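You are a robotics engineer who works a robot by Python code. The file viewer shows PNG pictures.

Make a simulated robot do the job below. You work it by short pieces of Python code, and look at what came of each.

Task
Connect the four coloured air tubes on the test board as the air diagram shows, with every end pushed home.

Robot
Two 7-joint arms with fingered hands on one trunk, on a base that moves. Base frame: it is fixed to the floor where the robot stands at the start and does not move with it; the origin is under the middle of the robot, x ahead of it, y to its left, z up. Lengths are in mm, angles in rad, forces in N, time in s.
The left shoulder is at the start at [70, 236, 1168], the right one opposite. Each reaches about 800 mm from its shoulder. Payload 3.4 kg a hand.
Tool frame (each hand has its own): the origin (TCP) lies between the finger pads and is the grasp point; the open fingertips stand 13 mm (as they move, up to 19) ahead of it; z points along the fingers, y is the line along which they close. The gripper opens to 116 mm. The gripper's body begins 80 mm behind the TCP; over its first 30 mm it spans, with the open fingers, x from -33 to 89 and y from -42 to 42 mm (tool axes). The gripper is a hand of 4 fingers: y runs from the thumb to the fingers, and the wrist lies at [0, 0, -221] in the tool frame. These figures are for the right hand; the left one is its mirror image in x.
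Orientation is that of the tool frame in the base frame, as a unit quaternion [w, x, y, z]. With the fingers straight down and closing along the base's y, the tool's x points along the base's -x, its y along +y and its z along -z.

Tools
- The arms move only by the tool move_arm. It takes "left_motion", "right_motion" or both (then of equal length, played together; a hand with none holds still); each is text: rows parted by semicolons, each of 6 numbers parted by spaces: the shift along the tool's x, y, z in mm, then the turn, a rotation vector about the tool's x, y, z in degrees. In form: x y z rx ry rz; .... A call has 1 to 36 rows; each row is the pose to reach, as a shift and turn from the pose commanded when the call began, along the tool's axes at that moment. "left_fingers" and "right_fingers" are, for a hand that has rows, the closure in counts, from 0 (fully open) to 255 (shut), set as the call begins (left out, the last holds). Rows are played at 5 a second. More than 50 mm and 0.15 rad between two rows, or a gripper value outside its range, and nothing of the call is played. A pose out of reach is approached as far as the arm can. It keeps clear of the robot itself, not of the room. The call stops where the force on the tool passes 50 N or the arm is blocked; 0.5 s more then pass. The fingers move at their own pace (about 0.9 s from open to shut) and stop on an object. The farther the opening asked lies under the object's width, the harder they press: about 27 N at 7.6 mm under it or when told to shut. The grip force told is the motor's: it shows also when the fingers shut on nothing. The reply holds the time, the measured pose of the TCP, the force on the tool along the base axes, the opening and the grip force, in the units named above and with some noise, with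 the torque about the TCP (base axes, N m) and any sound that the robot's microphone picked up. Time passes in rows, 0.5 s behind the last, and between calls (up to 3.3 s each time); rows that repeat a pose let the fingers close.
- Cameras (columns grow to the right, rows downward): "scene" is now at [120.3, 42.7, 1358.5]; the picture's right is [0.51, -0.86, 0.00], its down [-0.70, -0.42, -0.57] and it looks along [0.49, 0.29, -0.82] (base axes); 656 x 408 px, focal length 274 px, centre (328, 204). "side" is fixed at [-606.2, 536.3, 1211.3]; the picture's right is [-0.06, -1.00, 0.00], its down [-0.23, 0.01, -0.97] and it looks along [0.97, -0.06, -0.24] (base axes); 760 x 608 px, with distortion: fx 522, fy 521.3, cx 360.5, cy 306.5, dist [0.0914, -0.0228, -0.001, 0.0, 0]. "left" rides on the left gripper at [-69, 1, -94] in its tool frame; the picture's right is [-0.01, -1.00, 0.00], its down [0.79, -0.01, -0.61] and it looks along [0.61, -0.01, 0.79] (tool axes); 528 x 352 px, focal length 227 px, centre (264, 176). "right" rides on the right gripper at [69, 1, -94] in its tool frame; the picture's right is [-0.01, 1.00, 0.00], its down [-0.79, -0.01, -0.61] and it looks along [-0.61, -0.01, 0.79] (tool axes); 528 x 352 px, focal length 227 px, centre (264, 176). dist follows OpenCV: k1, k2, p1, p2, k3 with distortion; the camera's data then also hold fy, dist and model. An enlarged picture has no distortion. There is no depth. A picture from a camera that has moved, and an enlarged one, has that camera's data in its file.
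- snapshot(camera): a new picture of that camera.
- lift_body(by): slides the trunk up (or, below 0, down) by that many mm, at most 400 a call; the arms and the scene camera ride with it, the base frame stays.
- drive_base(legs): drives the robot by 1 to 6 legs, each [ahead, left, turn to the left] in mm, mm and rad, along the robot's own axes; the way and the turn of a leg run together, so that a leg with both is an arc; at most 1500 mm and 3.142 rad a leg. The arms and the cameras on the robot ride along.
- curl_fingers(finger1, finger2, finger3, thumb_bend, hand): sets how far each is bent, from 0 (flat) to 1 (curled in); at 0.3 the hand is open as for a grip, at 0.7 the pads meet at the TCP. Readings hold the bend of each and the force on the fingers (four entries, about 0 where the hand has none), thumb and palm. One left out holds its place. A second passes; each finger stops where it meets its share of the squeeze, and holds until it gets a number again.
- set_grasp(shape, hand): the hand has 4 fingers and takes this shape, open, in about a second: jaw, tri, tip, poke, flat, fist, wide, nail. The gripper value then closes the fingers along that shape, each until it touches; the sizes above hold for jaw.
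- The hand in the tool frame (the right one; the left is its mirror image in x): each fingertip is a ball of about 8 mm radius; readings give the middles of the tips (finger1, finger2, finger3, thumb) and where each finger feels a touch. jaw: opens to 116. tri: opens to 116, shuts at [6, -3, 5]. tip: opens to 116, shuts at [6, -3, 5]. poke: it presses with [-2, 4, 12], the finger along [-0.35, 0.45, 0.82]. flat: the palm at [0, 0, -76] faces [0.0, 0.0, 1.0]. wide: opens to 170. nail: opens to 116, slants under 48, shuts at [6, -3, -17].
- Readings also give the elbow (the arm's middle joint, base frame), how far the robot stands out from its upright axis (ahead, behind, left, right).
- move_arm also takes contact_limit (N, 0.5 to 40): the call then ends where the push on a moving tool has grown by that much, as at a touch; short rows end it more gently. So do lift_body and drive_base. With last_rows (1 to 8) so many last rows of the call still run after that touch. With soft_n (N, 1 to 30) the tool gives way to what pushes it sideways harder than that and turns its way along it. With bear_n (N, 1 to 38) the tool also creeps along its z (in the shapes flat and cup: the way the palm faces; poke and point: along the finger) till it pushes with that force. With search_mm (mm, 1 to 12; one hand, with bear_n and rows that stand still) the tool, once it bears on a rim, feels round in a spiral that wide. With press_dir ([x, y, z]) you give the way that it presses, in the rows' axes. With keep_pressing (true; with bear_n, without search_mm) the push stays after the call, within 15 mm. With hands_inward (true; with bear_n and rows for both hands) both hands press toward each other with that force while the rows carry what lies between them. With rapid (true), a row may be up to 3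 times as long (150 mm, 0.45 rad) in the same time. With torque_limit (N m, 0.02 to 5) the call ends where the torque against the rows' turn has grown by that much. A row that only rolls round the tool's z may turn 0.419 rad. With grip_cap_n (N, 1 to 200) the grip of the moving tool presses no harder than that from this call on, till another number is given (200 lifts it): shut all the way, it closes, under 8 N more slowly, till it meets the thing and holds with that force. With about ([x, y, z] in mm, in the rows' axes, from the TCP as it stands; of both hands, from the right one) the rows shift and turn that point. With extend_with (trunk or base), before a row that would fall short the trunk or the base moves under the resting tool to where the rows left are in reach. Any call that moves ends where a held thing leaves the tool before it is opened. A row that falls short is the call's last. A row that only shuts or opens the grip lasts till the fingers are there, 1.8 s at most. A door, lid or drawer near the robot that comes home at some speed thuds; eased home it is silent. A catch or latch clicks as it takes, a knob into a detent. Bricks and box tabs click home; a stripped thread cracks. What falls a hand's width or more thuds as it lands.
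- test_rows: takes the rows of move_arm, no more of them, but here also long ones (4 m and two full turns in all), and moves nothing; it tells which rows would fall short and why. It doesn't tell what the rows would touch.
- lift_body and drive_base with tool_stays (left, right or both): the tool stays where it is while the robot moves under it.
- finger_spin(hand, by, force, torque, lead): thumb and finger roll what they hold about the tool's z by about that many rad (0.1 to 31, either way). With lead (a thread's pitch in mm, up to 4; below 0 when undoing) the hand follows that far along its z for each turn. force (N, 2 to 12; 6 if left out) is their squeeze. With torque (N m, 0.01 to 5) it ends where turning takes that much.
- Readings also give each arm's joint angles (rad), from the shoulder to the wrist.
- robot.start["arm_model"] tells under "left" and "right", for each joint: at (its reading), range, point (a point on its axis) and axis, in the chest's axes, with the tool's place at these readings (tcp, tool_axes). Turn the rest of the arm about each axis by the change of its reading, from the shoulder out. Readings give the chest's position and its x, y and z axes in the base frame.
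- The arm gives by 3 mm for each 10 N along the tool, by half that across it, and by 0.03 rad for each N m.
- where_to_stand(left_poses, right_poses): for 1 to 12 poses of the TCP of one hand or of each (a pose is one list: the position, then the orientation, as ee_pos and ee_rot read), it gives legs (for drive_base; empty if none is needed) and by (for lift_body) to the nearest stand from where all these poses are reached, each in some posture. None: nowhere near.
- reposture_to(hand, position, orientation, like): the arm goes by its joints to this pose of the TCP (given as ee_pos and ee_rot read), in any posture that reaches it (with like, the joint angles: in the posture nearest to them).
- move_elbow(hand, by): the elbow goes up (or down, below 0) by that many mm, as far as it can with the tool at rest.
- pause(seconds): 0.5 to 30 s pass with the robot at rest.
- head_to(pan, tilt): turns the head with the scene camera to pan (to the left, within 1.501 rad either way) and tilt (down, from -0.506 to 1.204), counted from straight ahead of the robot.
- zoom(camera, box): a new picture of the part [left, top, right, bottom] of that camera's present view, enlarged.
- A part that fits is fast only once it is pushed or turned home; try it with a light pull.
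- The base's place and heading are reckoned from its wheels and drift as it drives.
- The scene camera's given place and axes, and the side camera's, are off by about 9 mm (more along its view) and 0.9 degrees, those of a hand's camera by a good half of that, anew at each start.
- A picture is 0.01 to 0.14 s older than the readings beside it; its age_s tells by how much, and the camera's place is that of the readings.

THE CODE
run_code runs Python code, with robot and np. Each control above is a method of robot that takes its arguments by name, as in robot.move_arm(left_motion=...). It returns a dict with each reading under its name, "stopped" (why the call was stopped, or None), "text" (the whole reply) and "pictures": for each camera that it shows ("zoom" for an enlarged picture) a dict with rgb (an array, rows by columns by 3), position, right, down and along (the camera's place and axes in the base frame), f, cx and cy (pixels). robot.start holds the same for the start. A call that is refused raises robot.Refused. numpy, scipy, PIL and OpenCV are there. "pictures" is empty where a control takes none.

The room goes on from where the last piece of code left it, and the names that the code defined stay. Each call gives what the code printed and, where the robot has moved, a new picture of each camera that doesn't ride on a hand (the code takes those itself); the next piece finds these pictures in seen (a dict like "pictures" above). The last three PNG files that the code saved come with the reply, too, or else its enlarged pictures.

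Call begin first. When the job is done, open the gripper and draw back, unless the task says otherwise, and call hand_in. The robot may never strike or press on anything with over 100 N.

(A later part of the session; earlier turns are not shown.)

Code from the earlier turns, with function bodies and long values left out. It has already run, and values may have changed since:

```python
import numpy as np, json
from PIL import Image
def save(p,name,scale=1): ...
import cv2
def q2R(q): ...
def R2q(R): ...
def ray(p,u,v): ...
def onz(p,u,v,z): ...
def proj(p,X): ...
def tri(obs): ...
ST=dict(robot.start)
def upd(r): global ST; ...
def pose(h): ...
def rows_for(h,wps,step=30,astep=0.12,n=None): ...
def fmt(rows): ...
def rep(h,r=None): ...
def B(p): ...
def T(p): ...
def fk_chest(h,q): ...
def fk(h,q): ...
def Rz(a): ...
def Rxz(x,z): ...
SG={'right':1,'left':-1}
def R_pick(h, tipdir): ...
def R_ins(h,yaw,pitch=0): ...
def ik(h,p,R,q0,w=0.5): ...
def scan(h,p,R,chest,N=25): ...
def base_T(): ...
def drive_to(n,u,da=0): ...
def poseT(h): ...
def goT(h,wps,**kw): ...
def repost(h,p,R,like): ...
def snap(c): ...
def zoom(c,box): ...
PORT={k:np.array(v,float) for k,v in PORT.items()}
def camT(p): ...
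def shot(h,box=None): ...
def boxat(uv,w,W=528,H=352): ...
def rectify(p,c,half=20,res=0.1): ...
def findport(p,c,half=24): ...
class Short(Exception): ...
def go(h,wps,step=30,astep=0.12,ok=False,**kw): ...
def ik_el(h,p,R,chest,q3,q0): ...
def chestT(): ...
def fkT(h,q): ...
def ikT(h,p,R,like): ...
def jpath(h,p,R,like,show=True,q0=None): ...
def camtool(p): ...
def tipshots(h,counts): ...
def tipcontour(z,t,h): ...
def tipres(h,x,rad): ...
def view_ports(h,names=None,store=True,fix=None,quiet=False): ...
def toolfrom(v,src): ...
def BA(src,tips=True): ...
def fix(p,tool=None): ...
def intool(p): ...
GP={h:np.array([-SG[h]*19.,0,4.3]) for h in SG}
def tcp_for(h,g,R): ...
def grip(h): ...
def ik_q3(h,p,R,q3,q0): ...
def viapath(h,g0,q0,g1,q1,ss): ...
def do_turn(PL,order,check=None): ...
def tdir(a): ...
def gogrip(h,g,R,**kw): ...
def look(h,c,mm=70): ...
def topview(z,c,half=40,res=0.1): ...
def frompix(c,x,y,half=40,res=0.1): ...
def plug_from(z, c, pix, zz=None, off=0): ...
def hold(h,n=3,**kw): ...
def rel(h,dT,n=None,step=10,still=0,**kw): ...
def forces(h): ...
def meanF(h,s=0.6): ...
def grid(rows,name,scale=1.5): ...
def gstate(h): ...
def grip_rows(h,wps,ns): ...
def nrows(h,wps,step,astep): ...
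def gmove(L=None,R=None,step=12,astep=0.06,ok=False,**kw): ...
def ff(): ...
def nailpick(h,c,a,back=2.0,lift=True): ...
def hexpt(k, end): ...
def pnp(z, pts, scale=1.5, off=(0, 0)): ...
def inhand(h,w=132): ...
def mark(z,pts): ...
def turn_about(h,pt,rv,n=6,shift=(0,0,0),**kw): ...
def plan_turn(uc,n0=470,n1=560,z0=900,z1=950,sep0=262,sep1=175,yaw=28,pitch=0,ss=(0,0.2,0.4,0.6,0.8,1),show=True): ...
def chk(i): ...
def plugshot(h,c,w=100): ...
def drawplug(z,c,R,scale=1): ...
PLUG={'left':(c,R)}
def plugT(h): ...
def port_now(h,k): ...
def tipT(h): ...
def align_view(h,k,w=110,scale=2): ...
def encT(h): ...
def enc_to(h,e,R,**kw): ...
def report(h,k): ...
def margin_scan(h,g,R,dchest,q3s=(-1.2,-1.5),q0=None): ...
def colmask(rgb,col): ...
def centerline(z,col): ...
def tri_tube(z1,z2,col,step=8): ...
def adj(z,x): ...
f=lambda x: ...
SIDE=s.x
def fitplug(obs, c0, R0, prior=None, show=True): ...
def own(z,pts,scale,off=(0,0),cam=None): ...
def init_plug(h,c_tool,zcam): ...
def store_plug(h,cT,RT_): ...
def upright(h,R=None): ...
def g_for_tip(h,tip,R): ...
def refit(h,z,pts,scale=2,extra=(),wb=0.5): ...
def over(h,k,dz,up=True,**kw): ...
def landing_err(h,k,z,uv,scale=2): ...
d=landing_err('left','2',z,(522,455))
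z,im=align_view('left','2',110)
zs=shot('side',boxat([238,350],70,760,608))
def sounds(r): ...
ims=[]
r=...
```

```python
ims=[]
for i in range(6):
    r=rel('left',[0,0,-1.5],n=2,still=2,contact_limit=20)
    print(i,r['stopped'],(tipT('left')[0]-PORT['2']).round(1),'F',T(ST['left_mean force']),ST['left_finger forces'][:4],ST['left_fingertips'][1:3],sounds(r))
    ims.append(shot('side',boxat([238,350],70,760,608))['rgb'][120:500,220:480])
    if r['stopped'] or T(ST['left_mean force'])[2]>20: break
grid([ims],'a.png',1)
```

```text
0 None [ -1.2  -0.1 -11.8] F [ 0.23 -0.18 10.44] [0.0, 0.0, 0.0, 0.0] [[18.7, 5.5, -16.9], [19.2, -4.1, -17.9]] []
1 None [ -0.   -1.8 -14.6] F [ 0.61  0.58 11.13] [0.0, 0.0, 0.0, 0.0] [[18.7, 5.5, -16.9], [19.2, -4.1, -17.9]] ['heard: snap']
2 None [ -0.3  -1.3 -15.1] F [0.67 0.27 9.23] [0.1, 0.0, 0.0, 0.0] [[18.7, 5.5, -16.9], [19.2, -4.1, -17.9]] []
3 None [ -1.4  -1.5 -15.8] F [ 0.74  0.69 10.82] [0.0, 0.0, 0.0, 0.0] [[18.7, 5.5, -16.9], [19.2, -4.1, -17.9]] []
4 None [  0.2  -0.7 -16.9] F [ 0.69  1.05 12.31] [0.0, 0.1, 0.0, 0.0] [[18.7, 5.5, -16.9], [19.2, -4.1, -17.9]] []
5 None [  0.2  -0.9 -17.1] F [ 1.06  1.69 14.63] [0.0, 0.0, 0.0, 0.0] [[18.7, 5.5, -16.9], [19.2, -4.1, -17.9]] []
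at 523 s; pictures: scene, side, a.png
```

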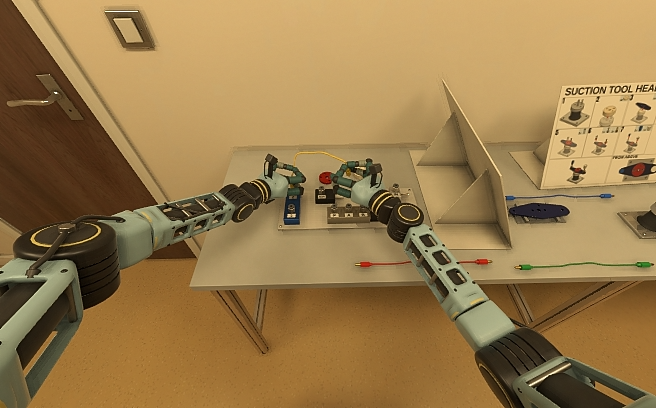

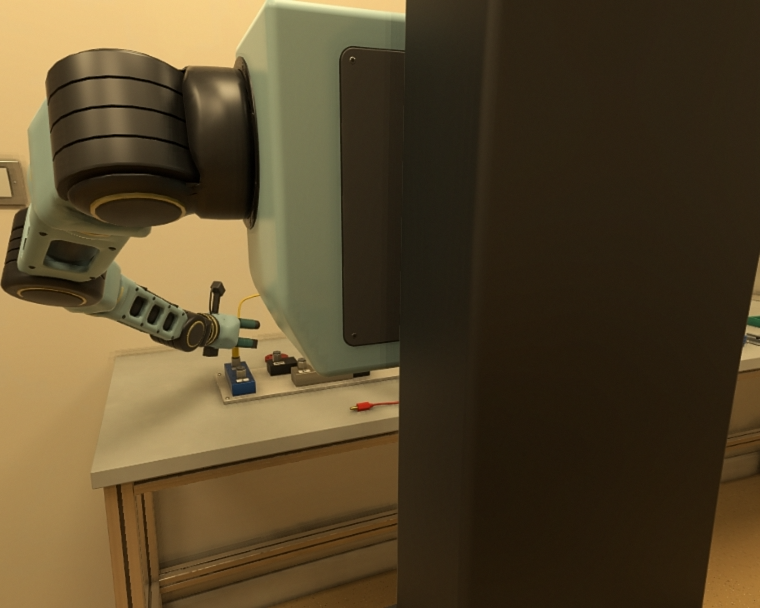

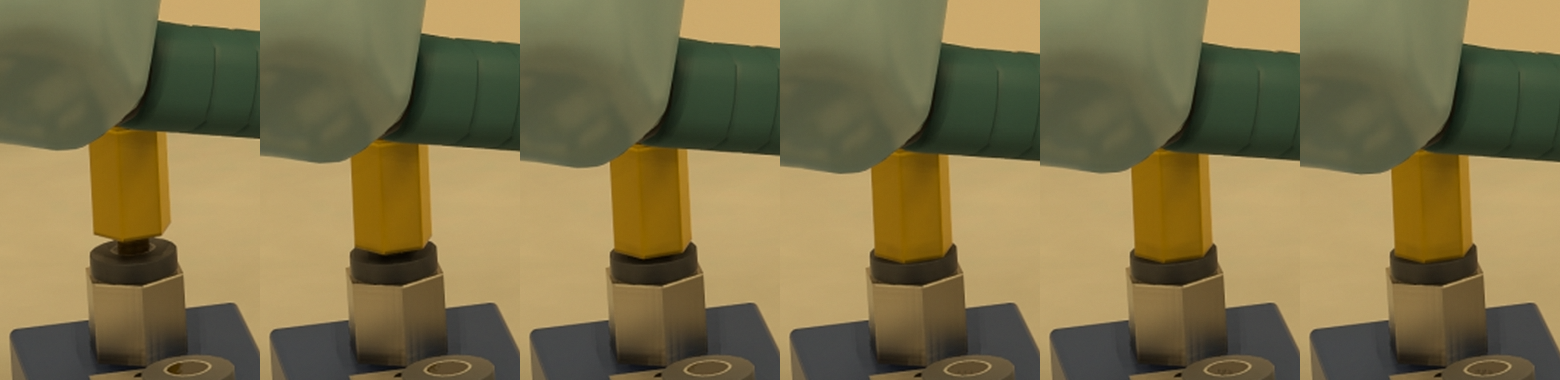

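```python
ims=[]
for i in range(9):
    r=rel('left',[0,0,1.5 if i<5 else 1.0],n=2,still=2)
    F=T(ST['left_mean force']); print(i,r['stopped'],(tipT('left')[0]-PORT['2']).round(1),'F',F,sounds(r))
    ims.append(shot('side',boxat([238,350],70,760,608))['rgb'][120:500,250:450])
    if r['stopped'] or F[2]<-3: break
grid([ims],'a.png',1)
```

```text
0 None [ -0.3  -0.4 -16.9] F [ 1.36  1.59 13.02] []
1 None [ -0.1  -0.3 -16.8] F [ 1.08  0.34 10.4 ] []
2 None [  0.   -0.  -15.7] F [ 0.43 -0.38  6.39] []
3 None [  0.   -0.2 -15.5] F [1.46 1.13 3.94] []
4 None [ -0.2   0.  -15.3] F [1.08 0.24 2.15] []
5 None [ -1.9  -0.9 -15.1] F [1.54 0.71 0.83] []
6 None [ -1.6  -0.8 -15.1] F [ 0.56 -0.19  0.88] []
7 None [ -1.   -0.3 -14.7] F [-0.46  0.49 -0.05] []
8 None [ -0.9  -1.  -13.2] F [ 0.37  0.84 -1.9 ] []
at 534 s; pictures: scene, side, a.png
```

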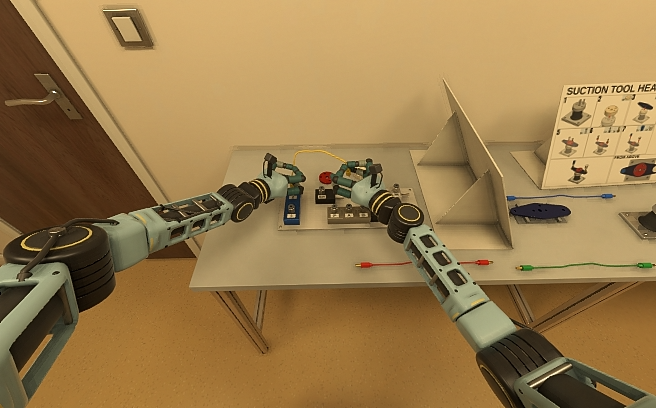

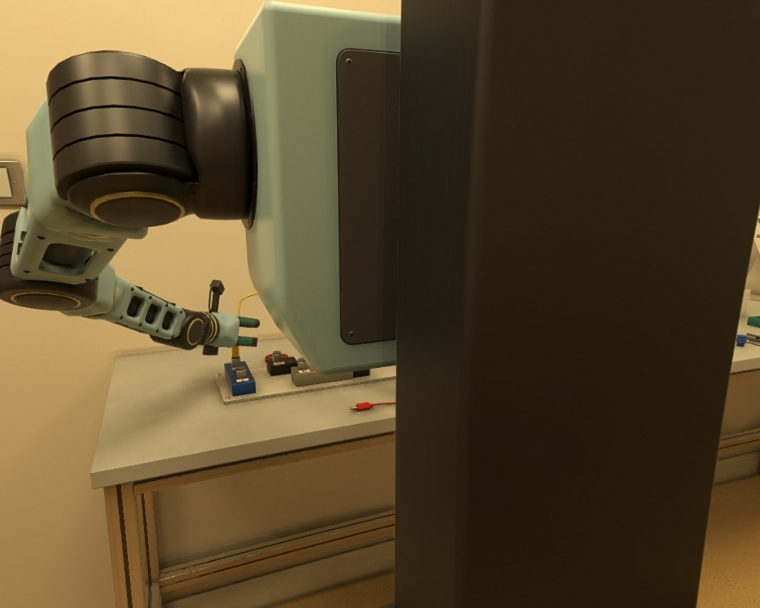

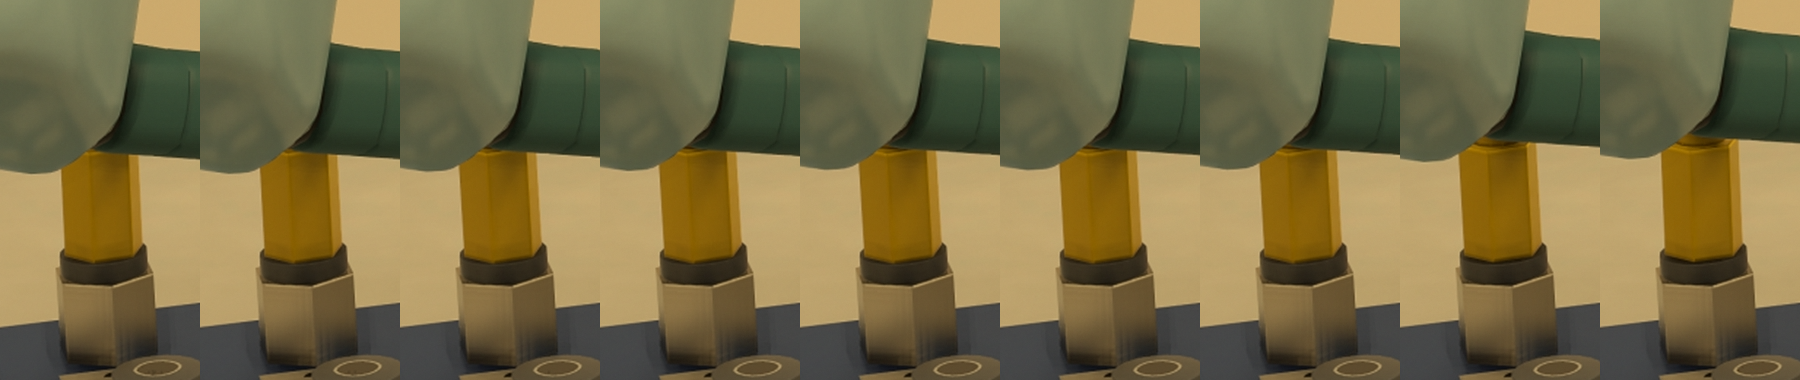

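```python
r=rel('left',[0,0,1.2],n=2,still=2); print(T(ST['left_mean force']),sounds(r)); s1=shot('side',boxat([238,350],70,760,608))
r=rel('left',[0,0,-2.5],n=2,still=2); print(T(ST['left_mean force']))
hold('left',6,left_fingers=130)
R=poseT('left')[1]; g=grip('left')
gmove(L=[(g-R[:,2]*60,R)],step=6,contact_limit=3)
s2=shot('side',boxat([238,350],70,760,608)); grid([[s1,s2]],'a.png',1)
save(zoom('scene',[240,120,400,220]),'c.png',1.5)
```

```text
[ 0.33 -0.09 -2.93] []
[ 0.67  0.31 -0.04]
at 542 s; pictures: scene, side, a.png, c.png
```

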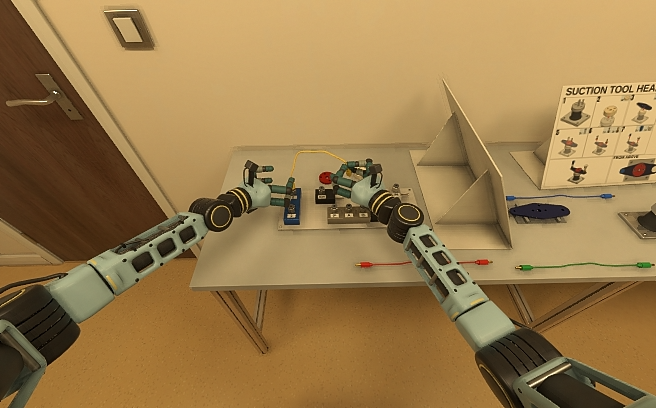

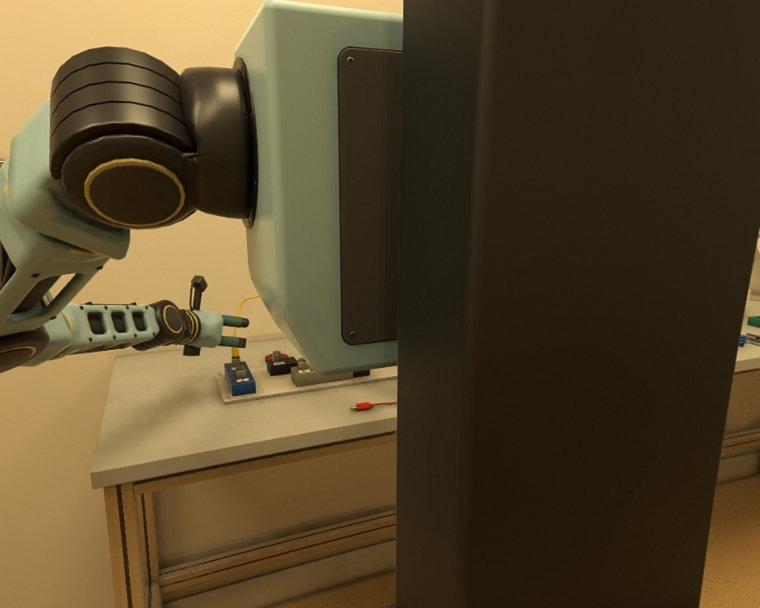

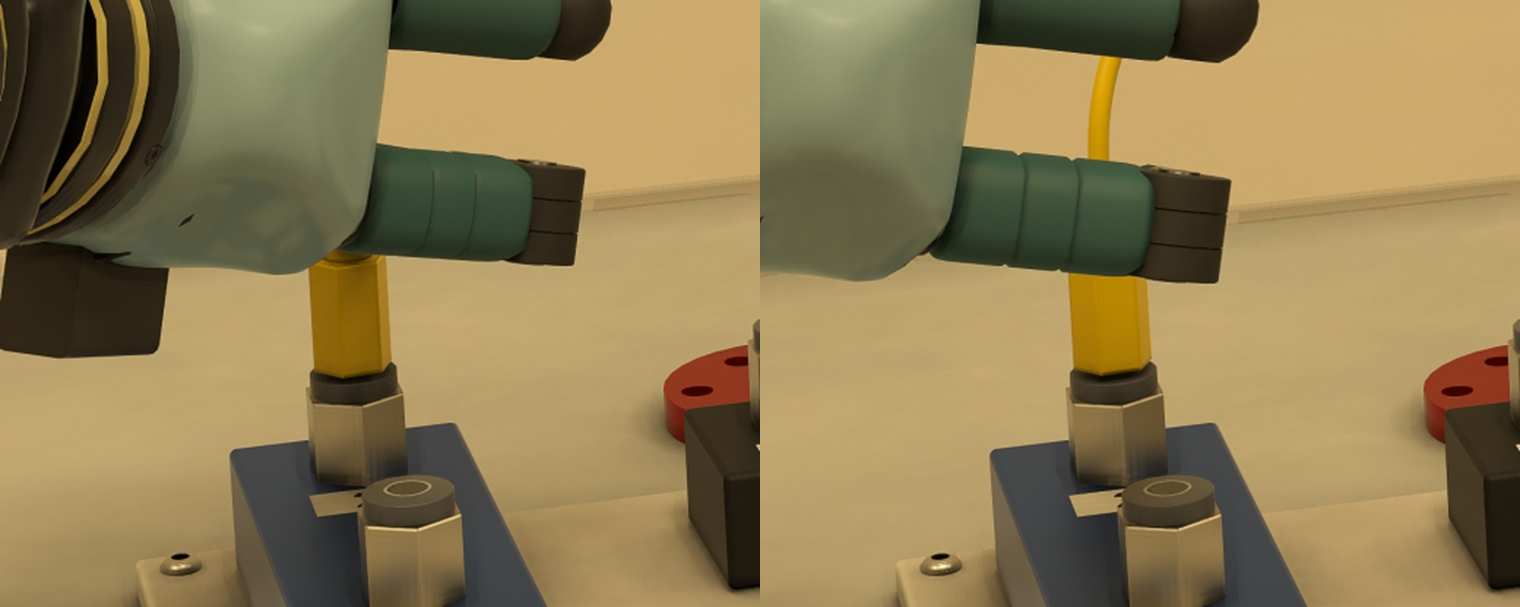

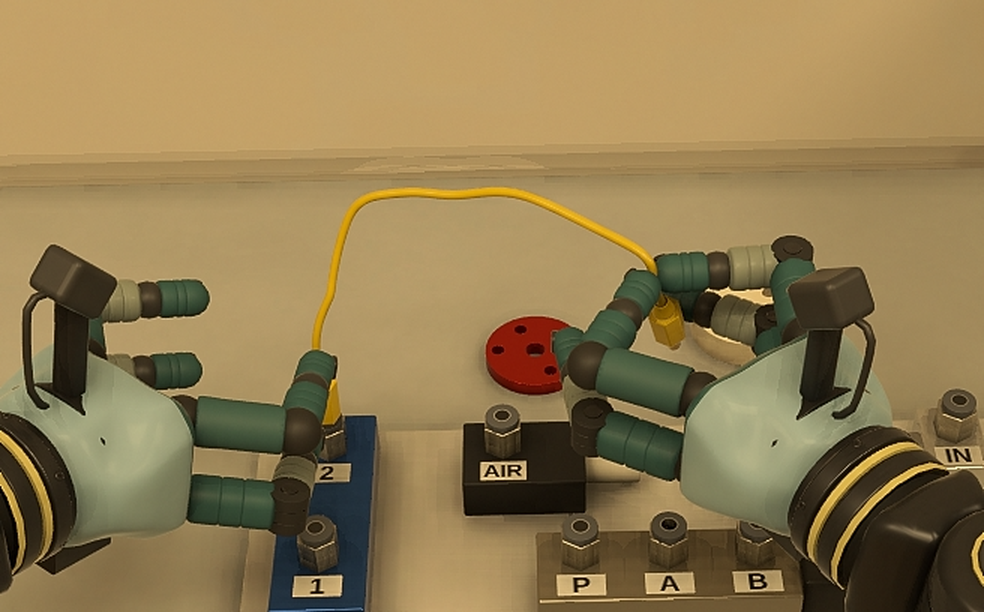

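```python
hold('left',3,left_fingers=0)
gmove(L=[([540,640,925],R_ins('left',-38,8)),([505,600,915],R_ins('left',-40,0))],step=12); print(ST['left_joint angles'])
gmove(R=[([625,480,925],R_ins('right',35,10)),([630,492,915],R_ins('right',35,20))],step=8,astep=0.04); print(ST['right_joint angles'],T(ST['right_elbow']))
upd(robot.pause(seconds=1))
a=plugshot('right',[-22,2,0],110); save(a,'a.png',2)
zl=look('left',grip('right')-[0,0,25],70); save(zl,'b.png',2)
```

```text
[0.777, 0.866, -1.461, 1.553, 1.232, 0.497, 1.388]
[1.23, 0.3, -1.761, 1.08, 2.758, 0.232, 0.311] [ 253.62  181.69 1136.1 ]
at 550 s; pictures: scene, side, a.png, b.png
```

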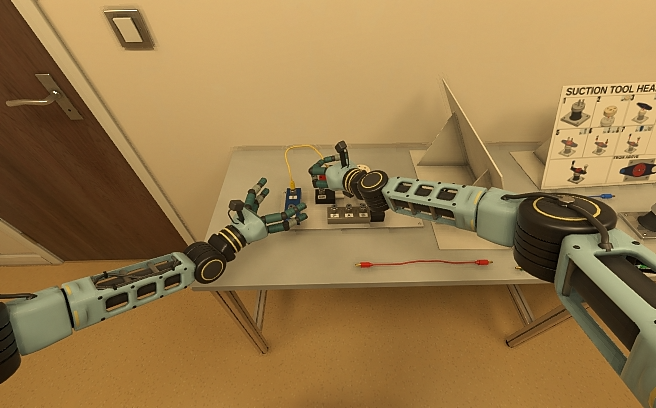

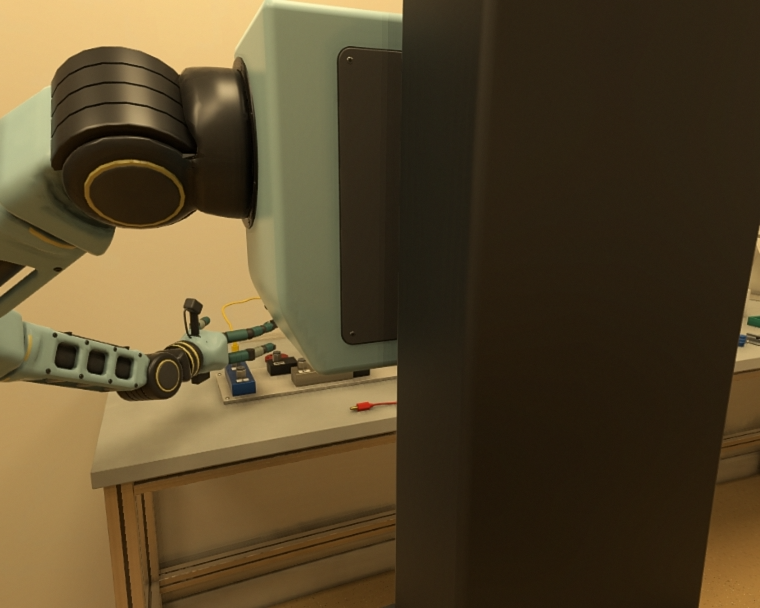

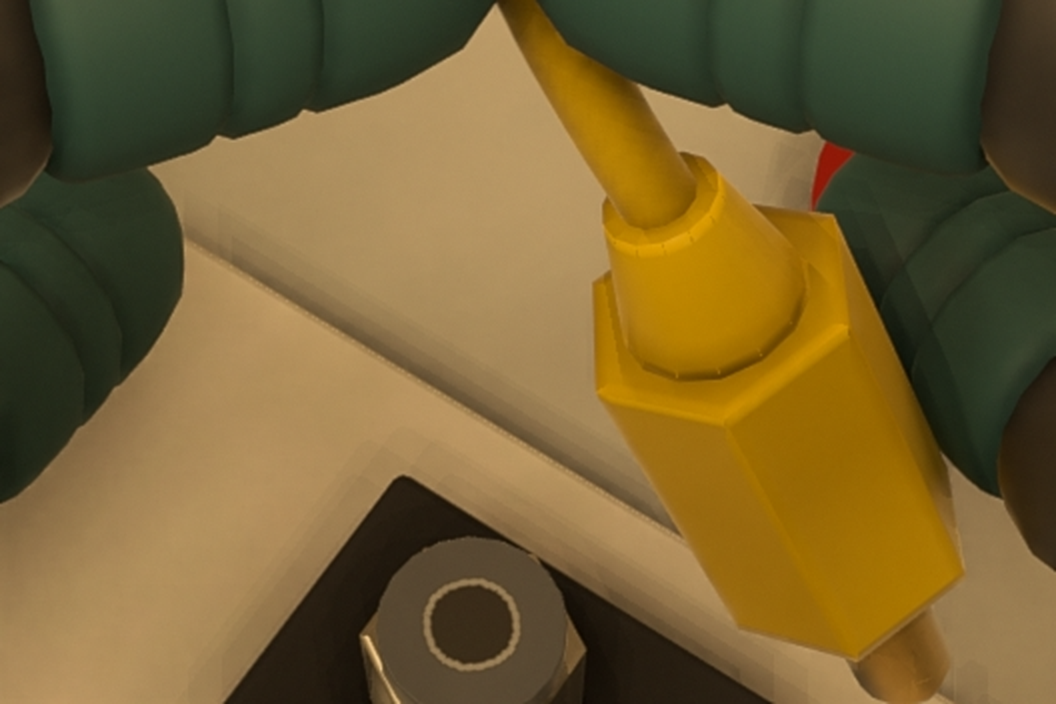

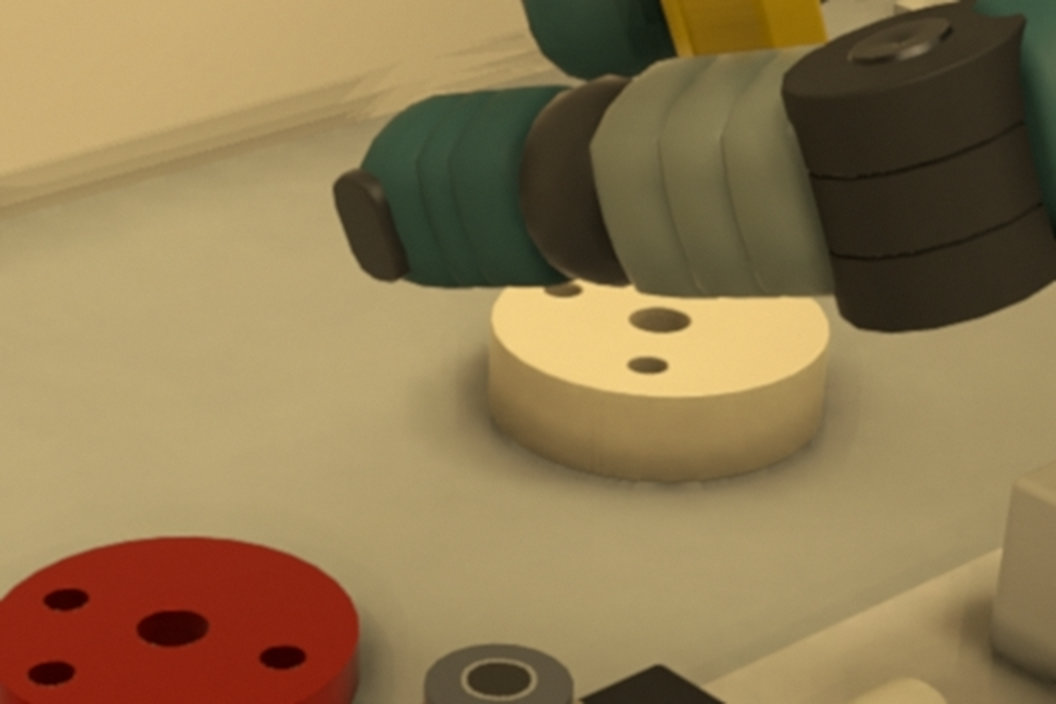

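```python
PLUG['right']=pnp(intool(a),[(0,-1,833,214),(1,-1,848,328),(2,-1,727,424),(3,-1,597,394),(4,-1,594,281),(1,1,964,575),(2,1,858,660),(3,1,740,627)],scale=2)
gmove(R=[([630,490,915],R_ins('right',42,20)),([630,490,915],R_ins('right',42,28))],astep=0.03); print(ST['right_joint angles'],T(ST['right_elbow']))
upd(robot.curl_fingers(hand='right',finger2=0.66,finger3=0.58)); upd(robot.pause(seconds=2))
a=plugshot('right',[-22,2,0],132); Image.fromarray(cv2.resize(mark(a,[GP['right']+[0,y,0] for y in(-13,0,13)]),None,fx=2,fy=2,interpolation=cv2.INTER_CUBIC)).save('a.png'); gstate('right')
```

```text
centre [-16.91  15.34 -12.17] axis [-0.916, 0.387, 0.11] theta 6.3 err px 1.0
[1.456, 0.236, -2.077, 1.019, 2.754, 0.04, 0.597] [ 272.54  197.16 1183.6 ]
right w 0.0 gf 0.0 [0.1, 0.1, 0.0, 0.0, 0.1, 0.1] [[19.0, 8.8, -16.5], [-19.0, 13.8, 4.3], [-19.3, -27.2, 4.4], [19.3, -6.4, -18.1]] F [ 0.42 -0.66 -0.8 ] grip [628.81 488.88 916.16]
at 555 s; pictures: scene, side, a.png
```

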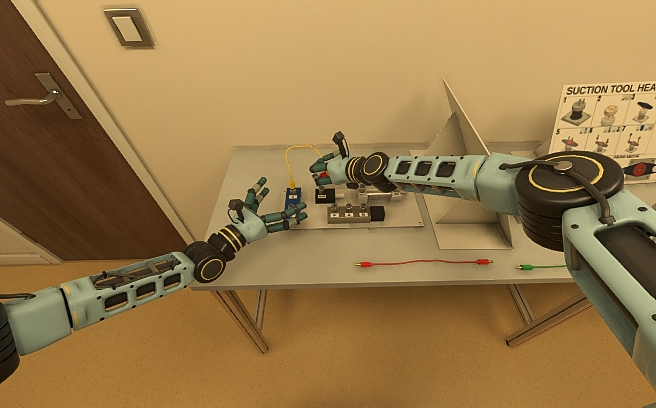

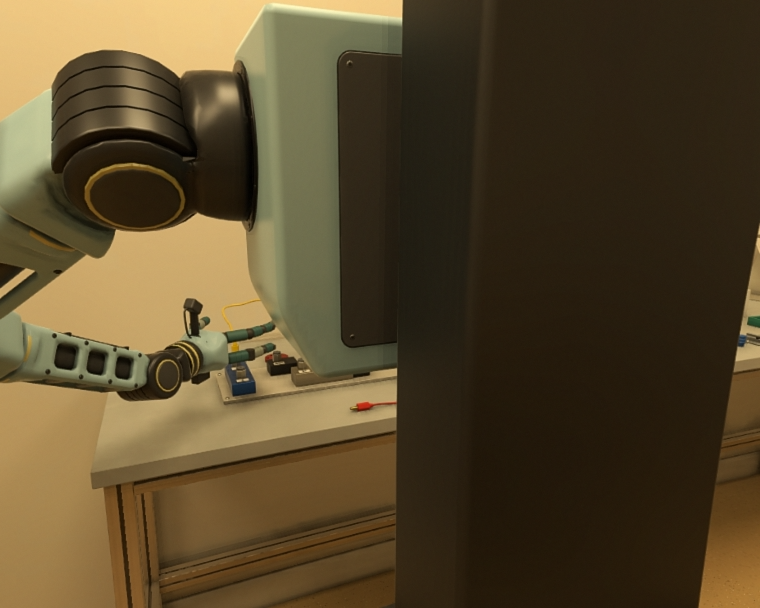

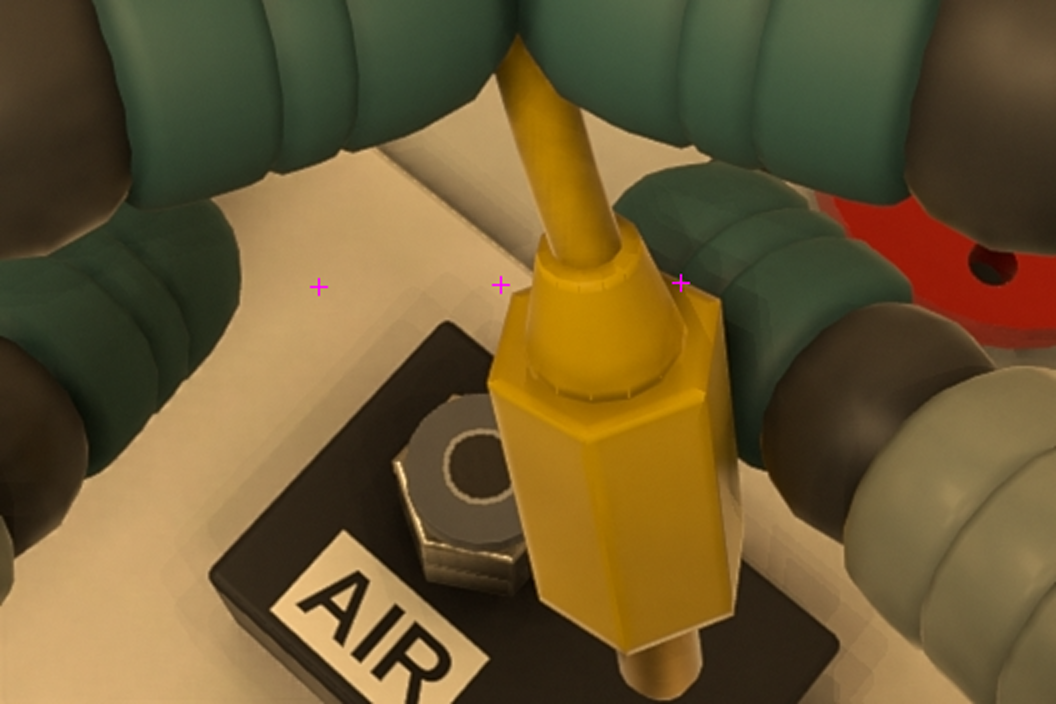

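```python
upd(robot.curl_fingers(hand='right',finger2=0.59,finger3=0.59))
PLUG['right']=pnp(intool(a),[(0,-1,720,300),(1,-1,703,397),(2,-1,589,438),(3,-1,488,384),(4,-1,512,293),(0,1,743,513),(1,1,733,615),(2,1,625,654),(3,1,539,598)],scale=2)
report('right','AIR'); print(port_now('right','AIR'))
R=R_ins('right',42,15)
gmove(R=[(g_for_tip('right',PORT['AIR']+[0,0,14],R),R)],step=6,astep=0.04); print(ST['right_joint angles'],T(ST['right_elbow']))
z,im=align_view('right','AIR',130); Image.fromarray(im).save('a.png'); report('right','AIR')
zl=look('left',PORT['AIR']+[0,0,18],60); Image.fromarray(drawplug(zl,*plugT('right'),2)).save('b.png')
```

```text
centre [-18.92   7.9  -13.43] axis [-0.984, 0.146, 0.101] theta 5.8 err px 2.8
rel. hole (fwd,left,up): plug [-21.22  -9.39  72.06] tip [-30.94 -13.28  48.26] axis [-0.37 -0.15 -0.92] pads [-5.89 -1.49 63.76] enc [ -2.99  -1.36 105.29]
(0.9308304786682129, array([631.52, 493.71, 852.4 ]))
[0.852, 0.045, -0.953, 0.688, 2.199, -0.206, 0.021] [ 223.25  246.86 1061.4 ]
rel. hole (fwd,left,up): plug [ 6.28  6.08 36.68] tip [ 2.13  2.16 11.32] axis [-0.16 -0.15 -0.98] pads [23.07 13.98 32.02] enc [16.6  14.15 73.14]
at 559 s; pictures: scene, side, a.png, b.png
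```

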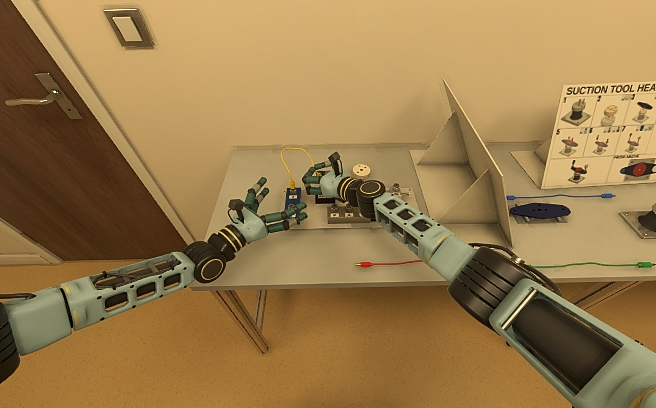

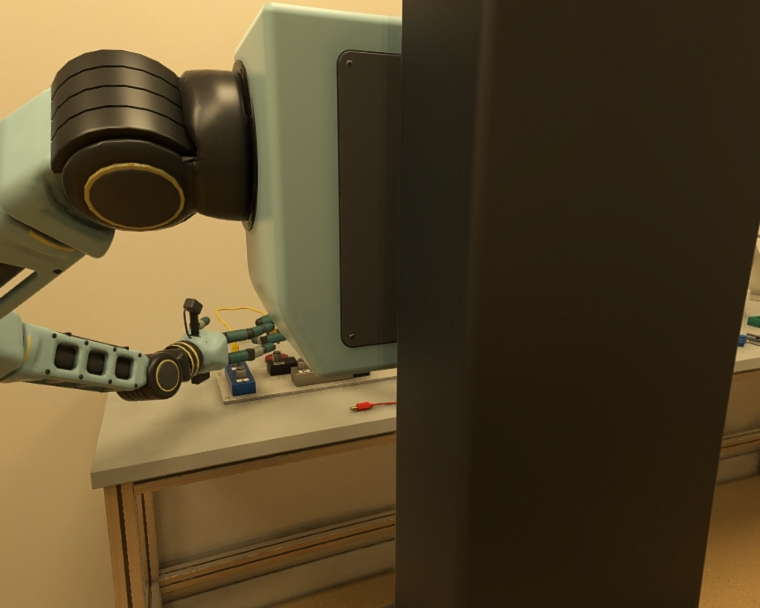

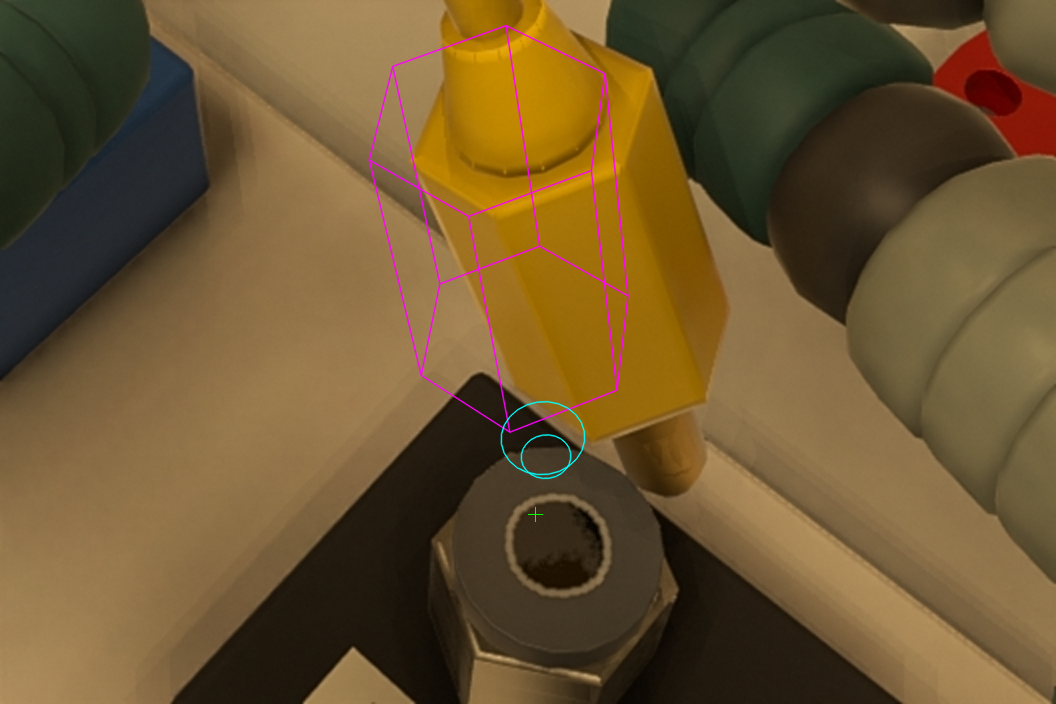

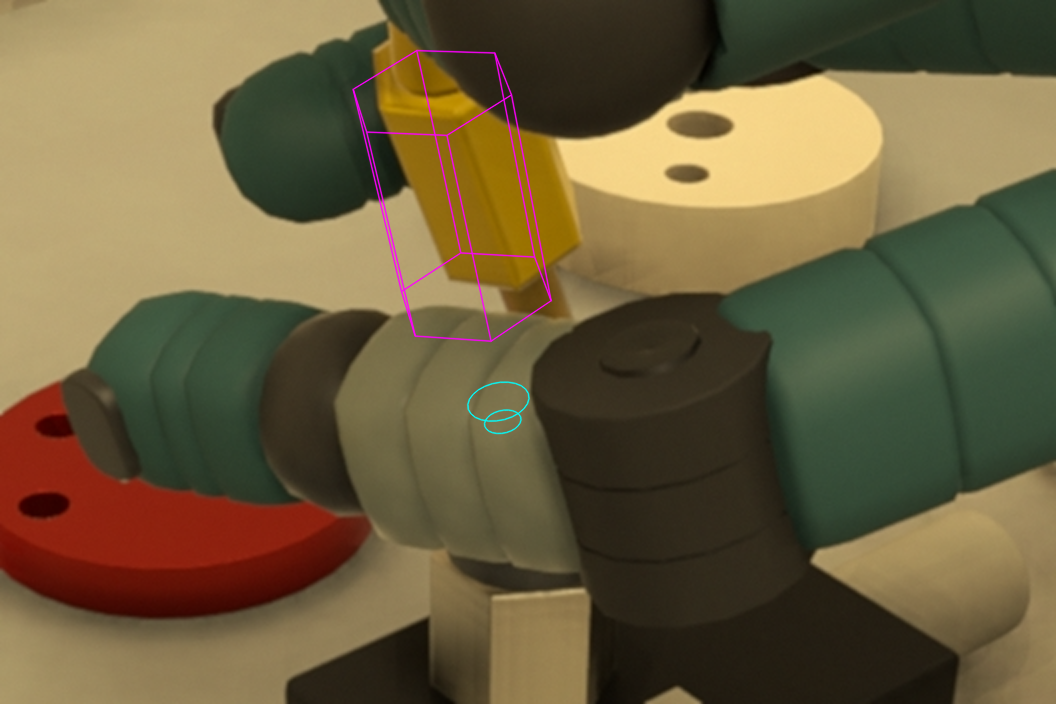

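```python
print(GP,SG)
print(poseT('right'),poseT('left'))
```

```text
{'right': array([-19.,   0.,   4.]), 'left': array([ 19.,   0., -13.])} {'right': 1, 'left': -1}
(array([640.64, 520.58, 903.8 ]), array([[ 0.19,  0.67,  0.71],
       [ 0.18, -0.74,  0.65],
       [ 0.97,  0.  , -0.26]])) (array([515.27, 589.41, 934.3 ]), array([[-0.  ,  0.64,  0.77],
       [ 0.01,  0.77, -0.64],
       [-1.  ,  0.  , -0.  ]]))
at 559 s; pictures: none, as the robot has not moved
```

```python
a=robot.snapshot(camera='right')['pictures']['right']
b=robot.snapshot(camera='left')['pictures']['left']
c=robot.snapshot(camera='scene')['pictures']['scene']
save(a,'a.png',2);save(b,'b.png',2);save(c,'c.png',2)
```

```text
at 559 s; pictures: a.png, b.png, c.png
```

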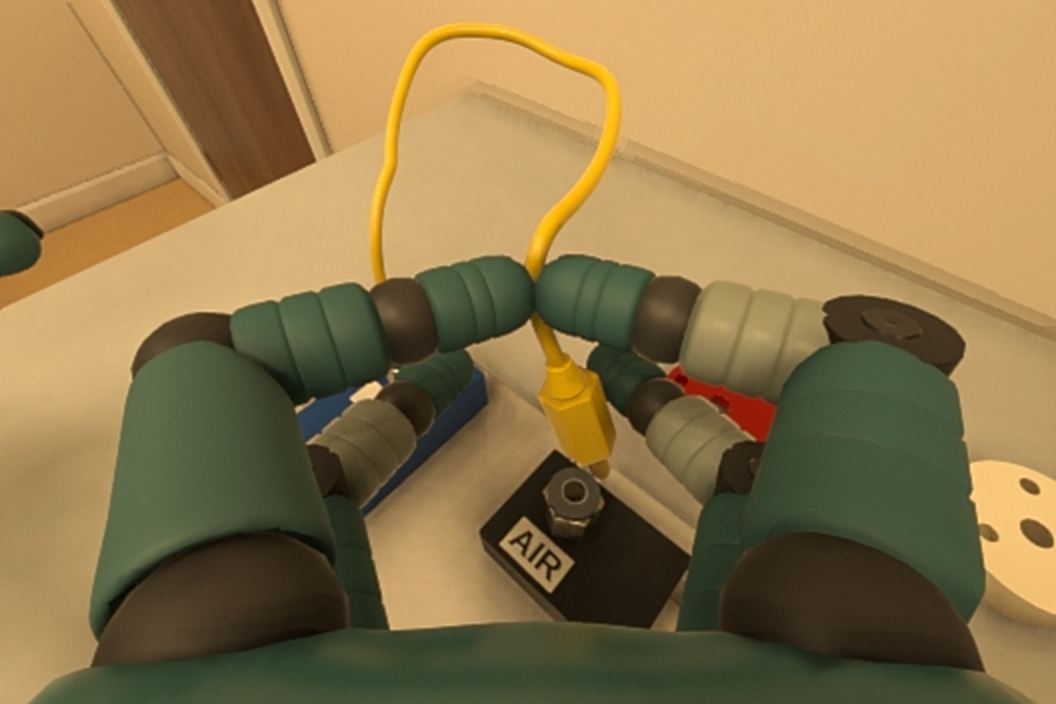

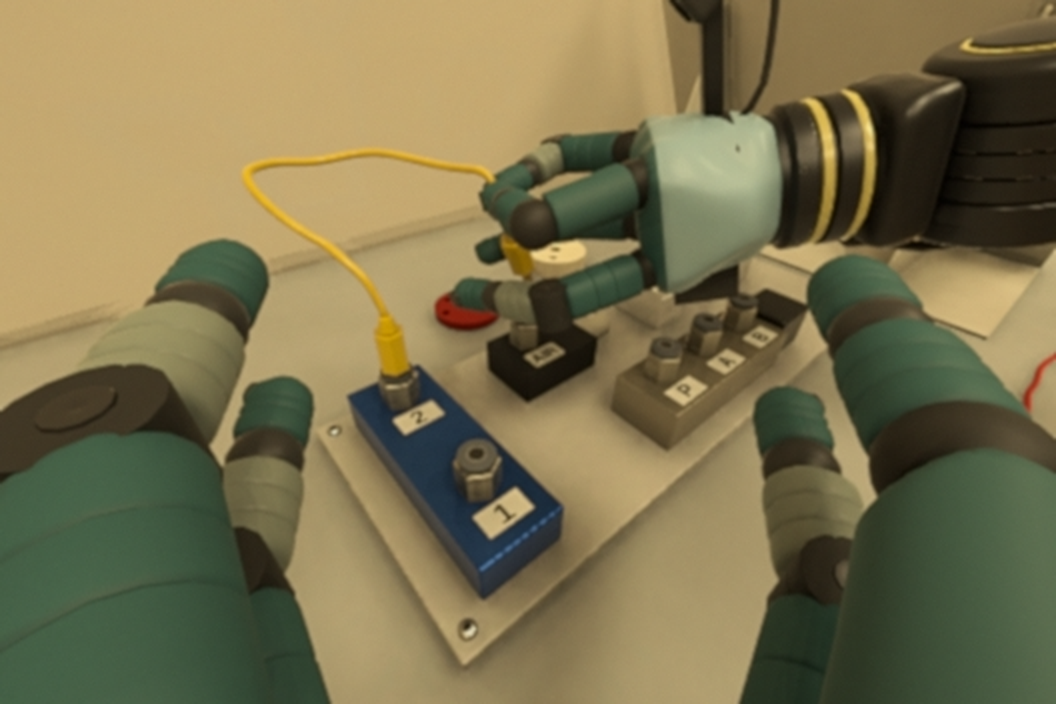

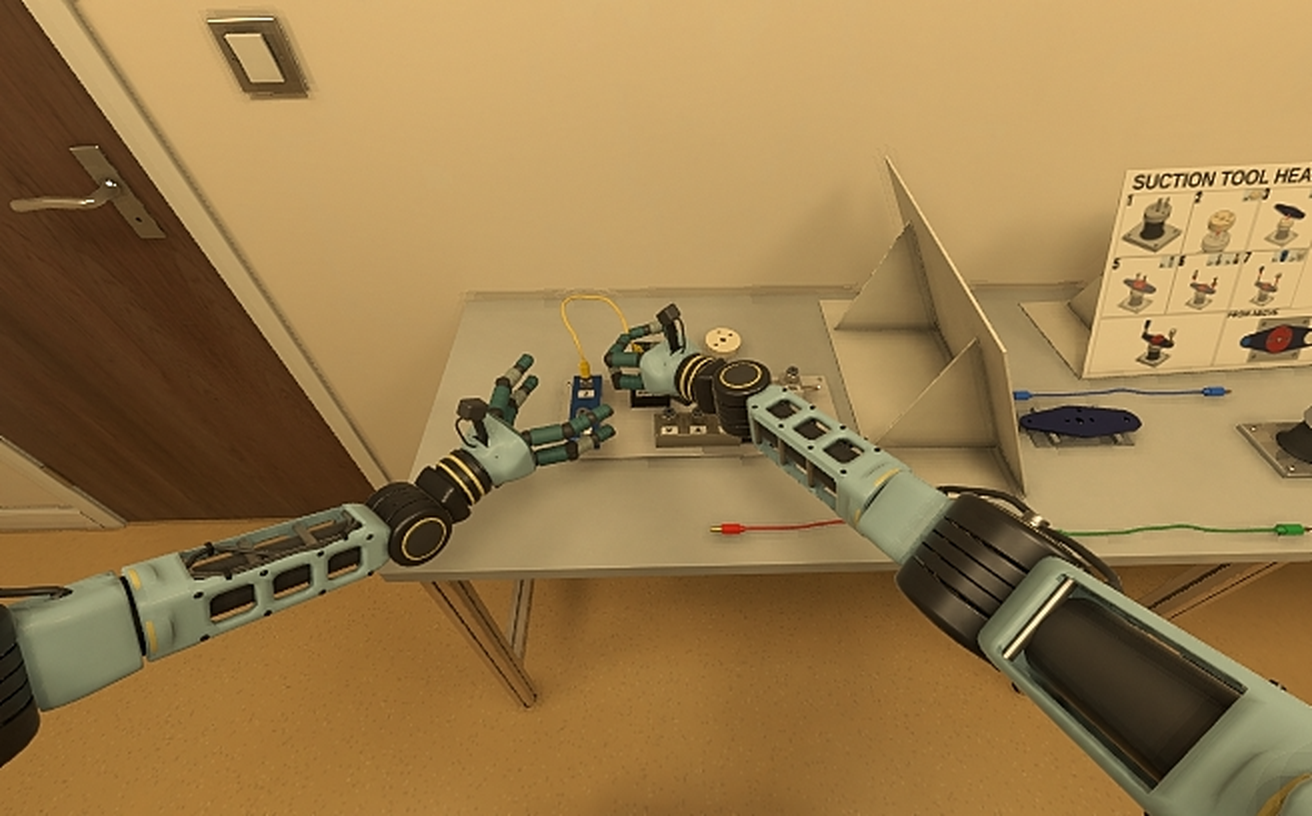

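```python
for k in [k for k in ST if 'times' in k or k.startswith('stopped in')]: ST.pop(k)
zr=shot('right',[230,160,350,240]); zl=shot('left',[210,85,330,165])
save(zr,'a.png',2); save(zl,'b.png',2)
print(zr['rgb'].shape)
```

```text
(352, 528, 3)
at 559 s; pictures: a.png, b.png
```

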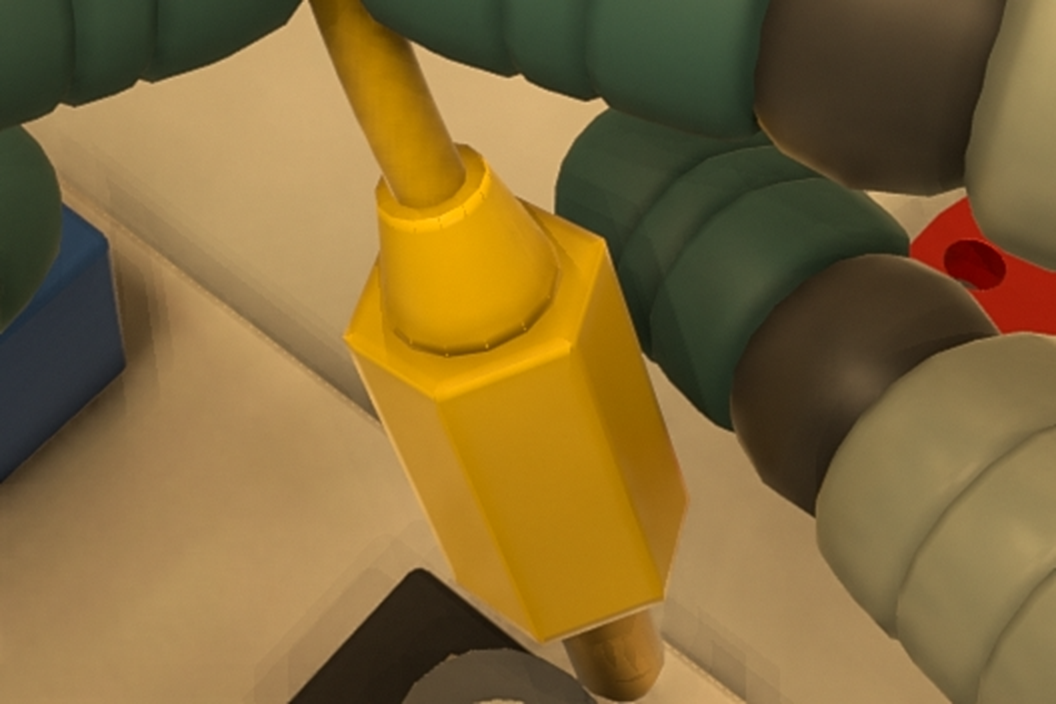

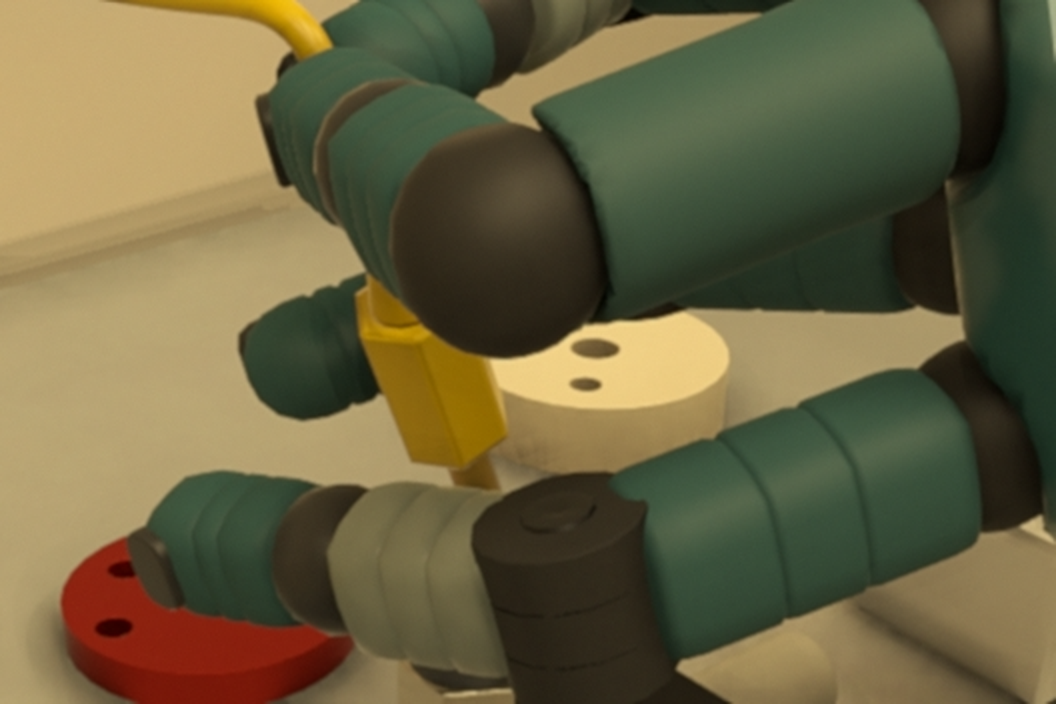

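```python
pts=[(0,-1,605,238),(1,-1,570,345),(2,-1,441,399),(3,-1,345,338),(0,1,690,497),(1,1,662,600),(2,1,541,642)]
c,R=pnp(fix(zr),pts,2); store_plug('right',c,R); report('right','AIR')
print(tipT('right'),PORT['AIR'])
Image.fromarray(drawplug(fix(zl),c,R,2)).save('b.png')
g=grip('right')
for yaw in(30,42,55):
  for pitch in(15,25,32):
    for roll in(0,15,-15):
        Rr=R_ins('right',yaw,pitch); Rr=Rr@Rz(roll)
        q,e=ikT('right',tcp_for('right',g,Rr),Rr,ST['right_joint angles']); print(yaw,pitch,roll,q,np.round(e,3))
```

```text
centre [634.93 498.75 890.2 ] axis [0.051, -0.378, -0.924] theta -67.6 err px 2.2
in tool [-18.13  12.23 -14.71] [-0.95  0.31  0.03] boot top [ -0.08   6.33 -15.32]
rel. hole (fwd,left,up): plug [ 5.26  1.76 37.8 ] tip [-0.38 -6.41 13.77] axis [-0.22 -0.31 -0.92] pads [23.07 13.98 32.02] enc [16.6  14.15 73.14]
(array([636.25, 488.91, 866.16]), array([ 0.05, -0.38, -0.92])) [632.22 493.91 852.4 ]
30 15 0 [ 0.85  0.06 -1.14  0.8   2.44  0.16 -0.02] 0.002
30 15 15 [ 0.83  0.05 -1.06  0.8   2.5   0.13  0.12] 0.001
30 15 -15 [ 0.88  0.07 -1.21  0.81  2.39  0.19 -0.16] 0.002
30 25 0 [ 1.48 -0.09 -2.5   0.82  2.84  0.31  1.07] 0.03
30 25 15 [ 1.44 -0.05 -2.39  0.81  2.84  0.29  1.2 ] 0.024
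30 25 -15 [ 1.49 -0.12 -2.55  0.83  2.84  0.33  0.86] 0.749
30 32 0 [ 1.49 -0.13 -2.55  0.73  2.84  0.12  1.13] 8.378
30 32 15 [ 1.49 -0.12 -2.55  0.73  2.84  0.12  1.39] 7.196
30 32 -15 [ 0.82 -0.11 -0.69  0.78  0.36 -0.51  1.37] 0.004
42 15 0 [ 0.85  0.02 -0.92  0.66  2.2  -0.21 -0.01] 0.0
42 15 15 [ 0.86  0.02 -0.94  0.62  2.29 -0.23  0.18] 0.0
42 15 -15 [ 0.83  0.02 -0.9   0.68  2.12 -0.21 -0.22] 0.001
42 25 0 [ 1.17  0.09 -1.67  0.69  2.39 -0.08  0.55] 0.004
42 25 15 [ 1.16  0.08 -1.65  0.66  2.47 -0.1   0.72] 0.004
42 25 -15 [ 1.17  0.09 -1.7   0.72  2.32 -0.06  0.39] 0.004
42 32 0 [ 1.29  0.02 -1.92  0.63  2.24 -0.15  0.97] 0.006
42 32 15 [ 1.28  0.02 -1.9   0.61  2.31 -0.17  1.14] 0.006
42 32 -15 [ 1.12  0.05 -1.41  0.66  1.46 -0.3   1.  ] 0.006
55 15 0 [ 1.02 -0.11 -0.88  0.2   2.41 -0.62 -0.32] 7.17
55 15 15 [ 1.03 -0.11 -0.88  0.2   2.41 -0.62 -0.05] 9.733
55 15 -15 [ 1.01 -0.12 -0.82  0.2   2.34 -0.63 -0.58] 4.909
55 25 0 [ 1.1  -0.12 -1.03  0.2   2.2  -0.59  0.01] 3.915
55 25 15 [ 1.1  -0.12 -1.06  0.2   2.23 -0.58  0.27] 6.449
55 25 -15 [ 1.09 -0.13 -1.    0.2   2.17 -0.59 -0.25] 1.474
55 32 0 [ 1.15 -0.14 -1.14  0.2   2.05 -0.59  0.26] 5.523
55 32 15 [ 1.16 -0.13 -1.25  0.2   2.17 -0.58  0.51] 7.974
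55 32 -15 [ 1.15 -0.14 -1.14  0.2   2.05 -0.59  0.  ] 3.009
at 559 s; pictures: b.png
```

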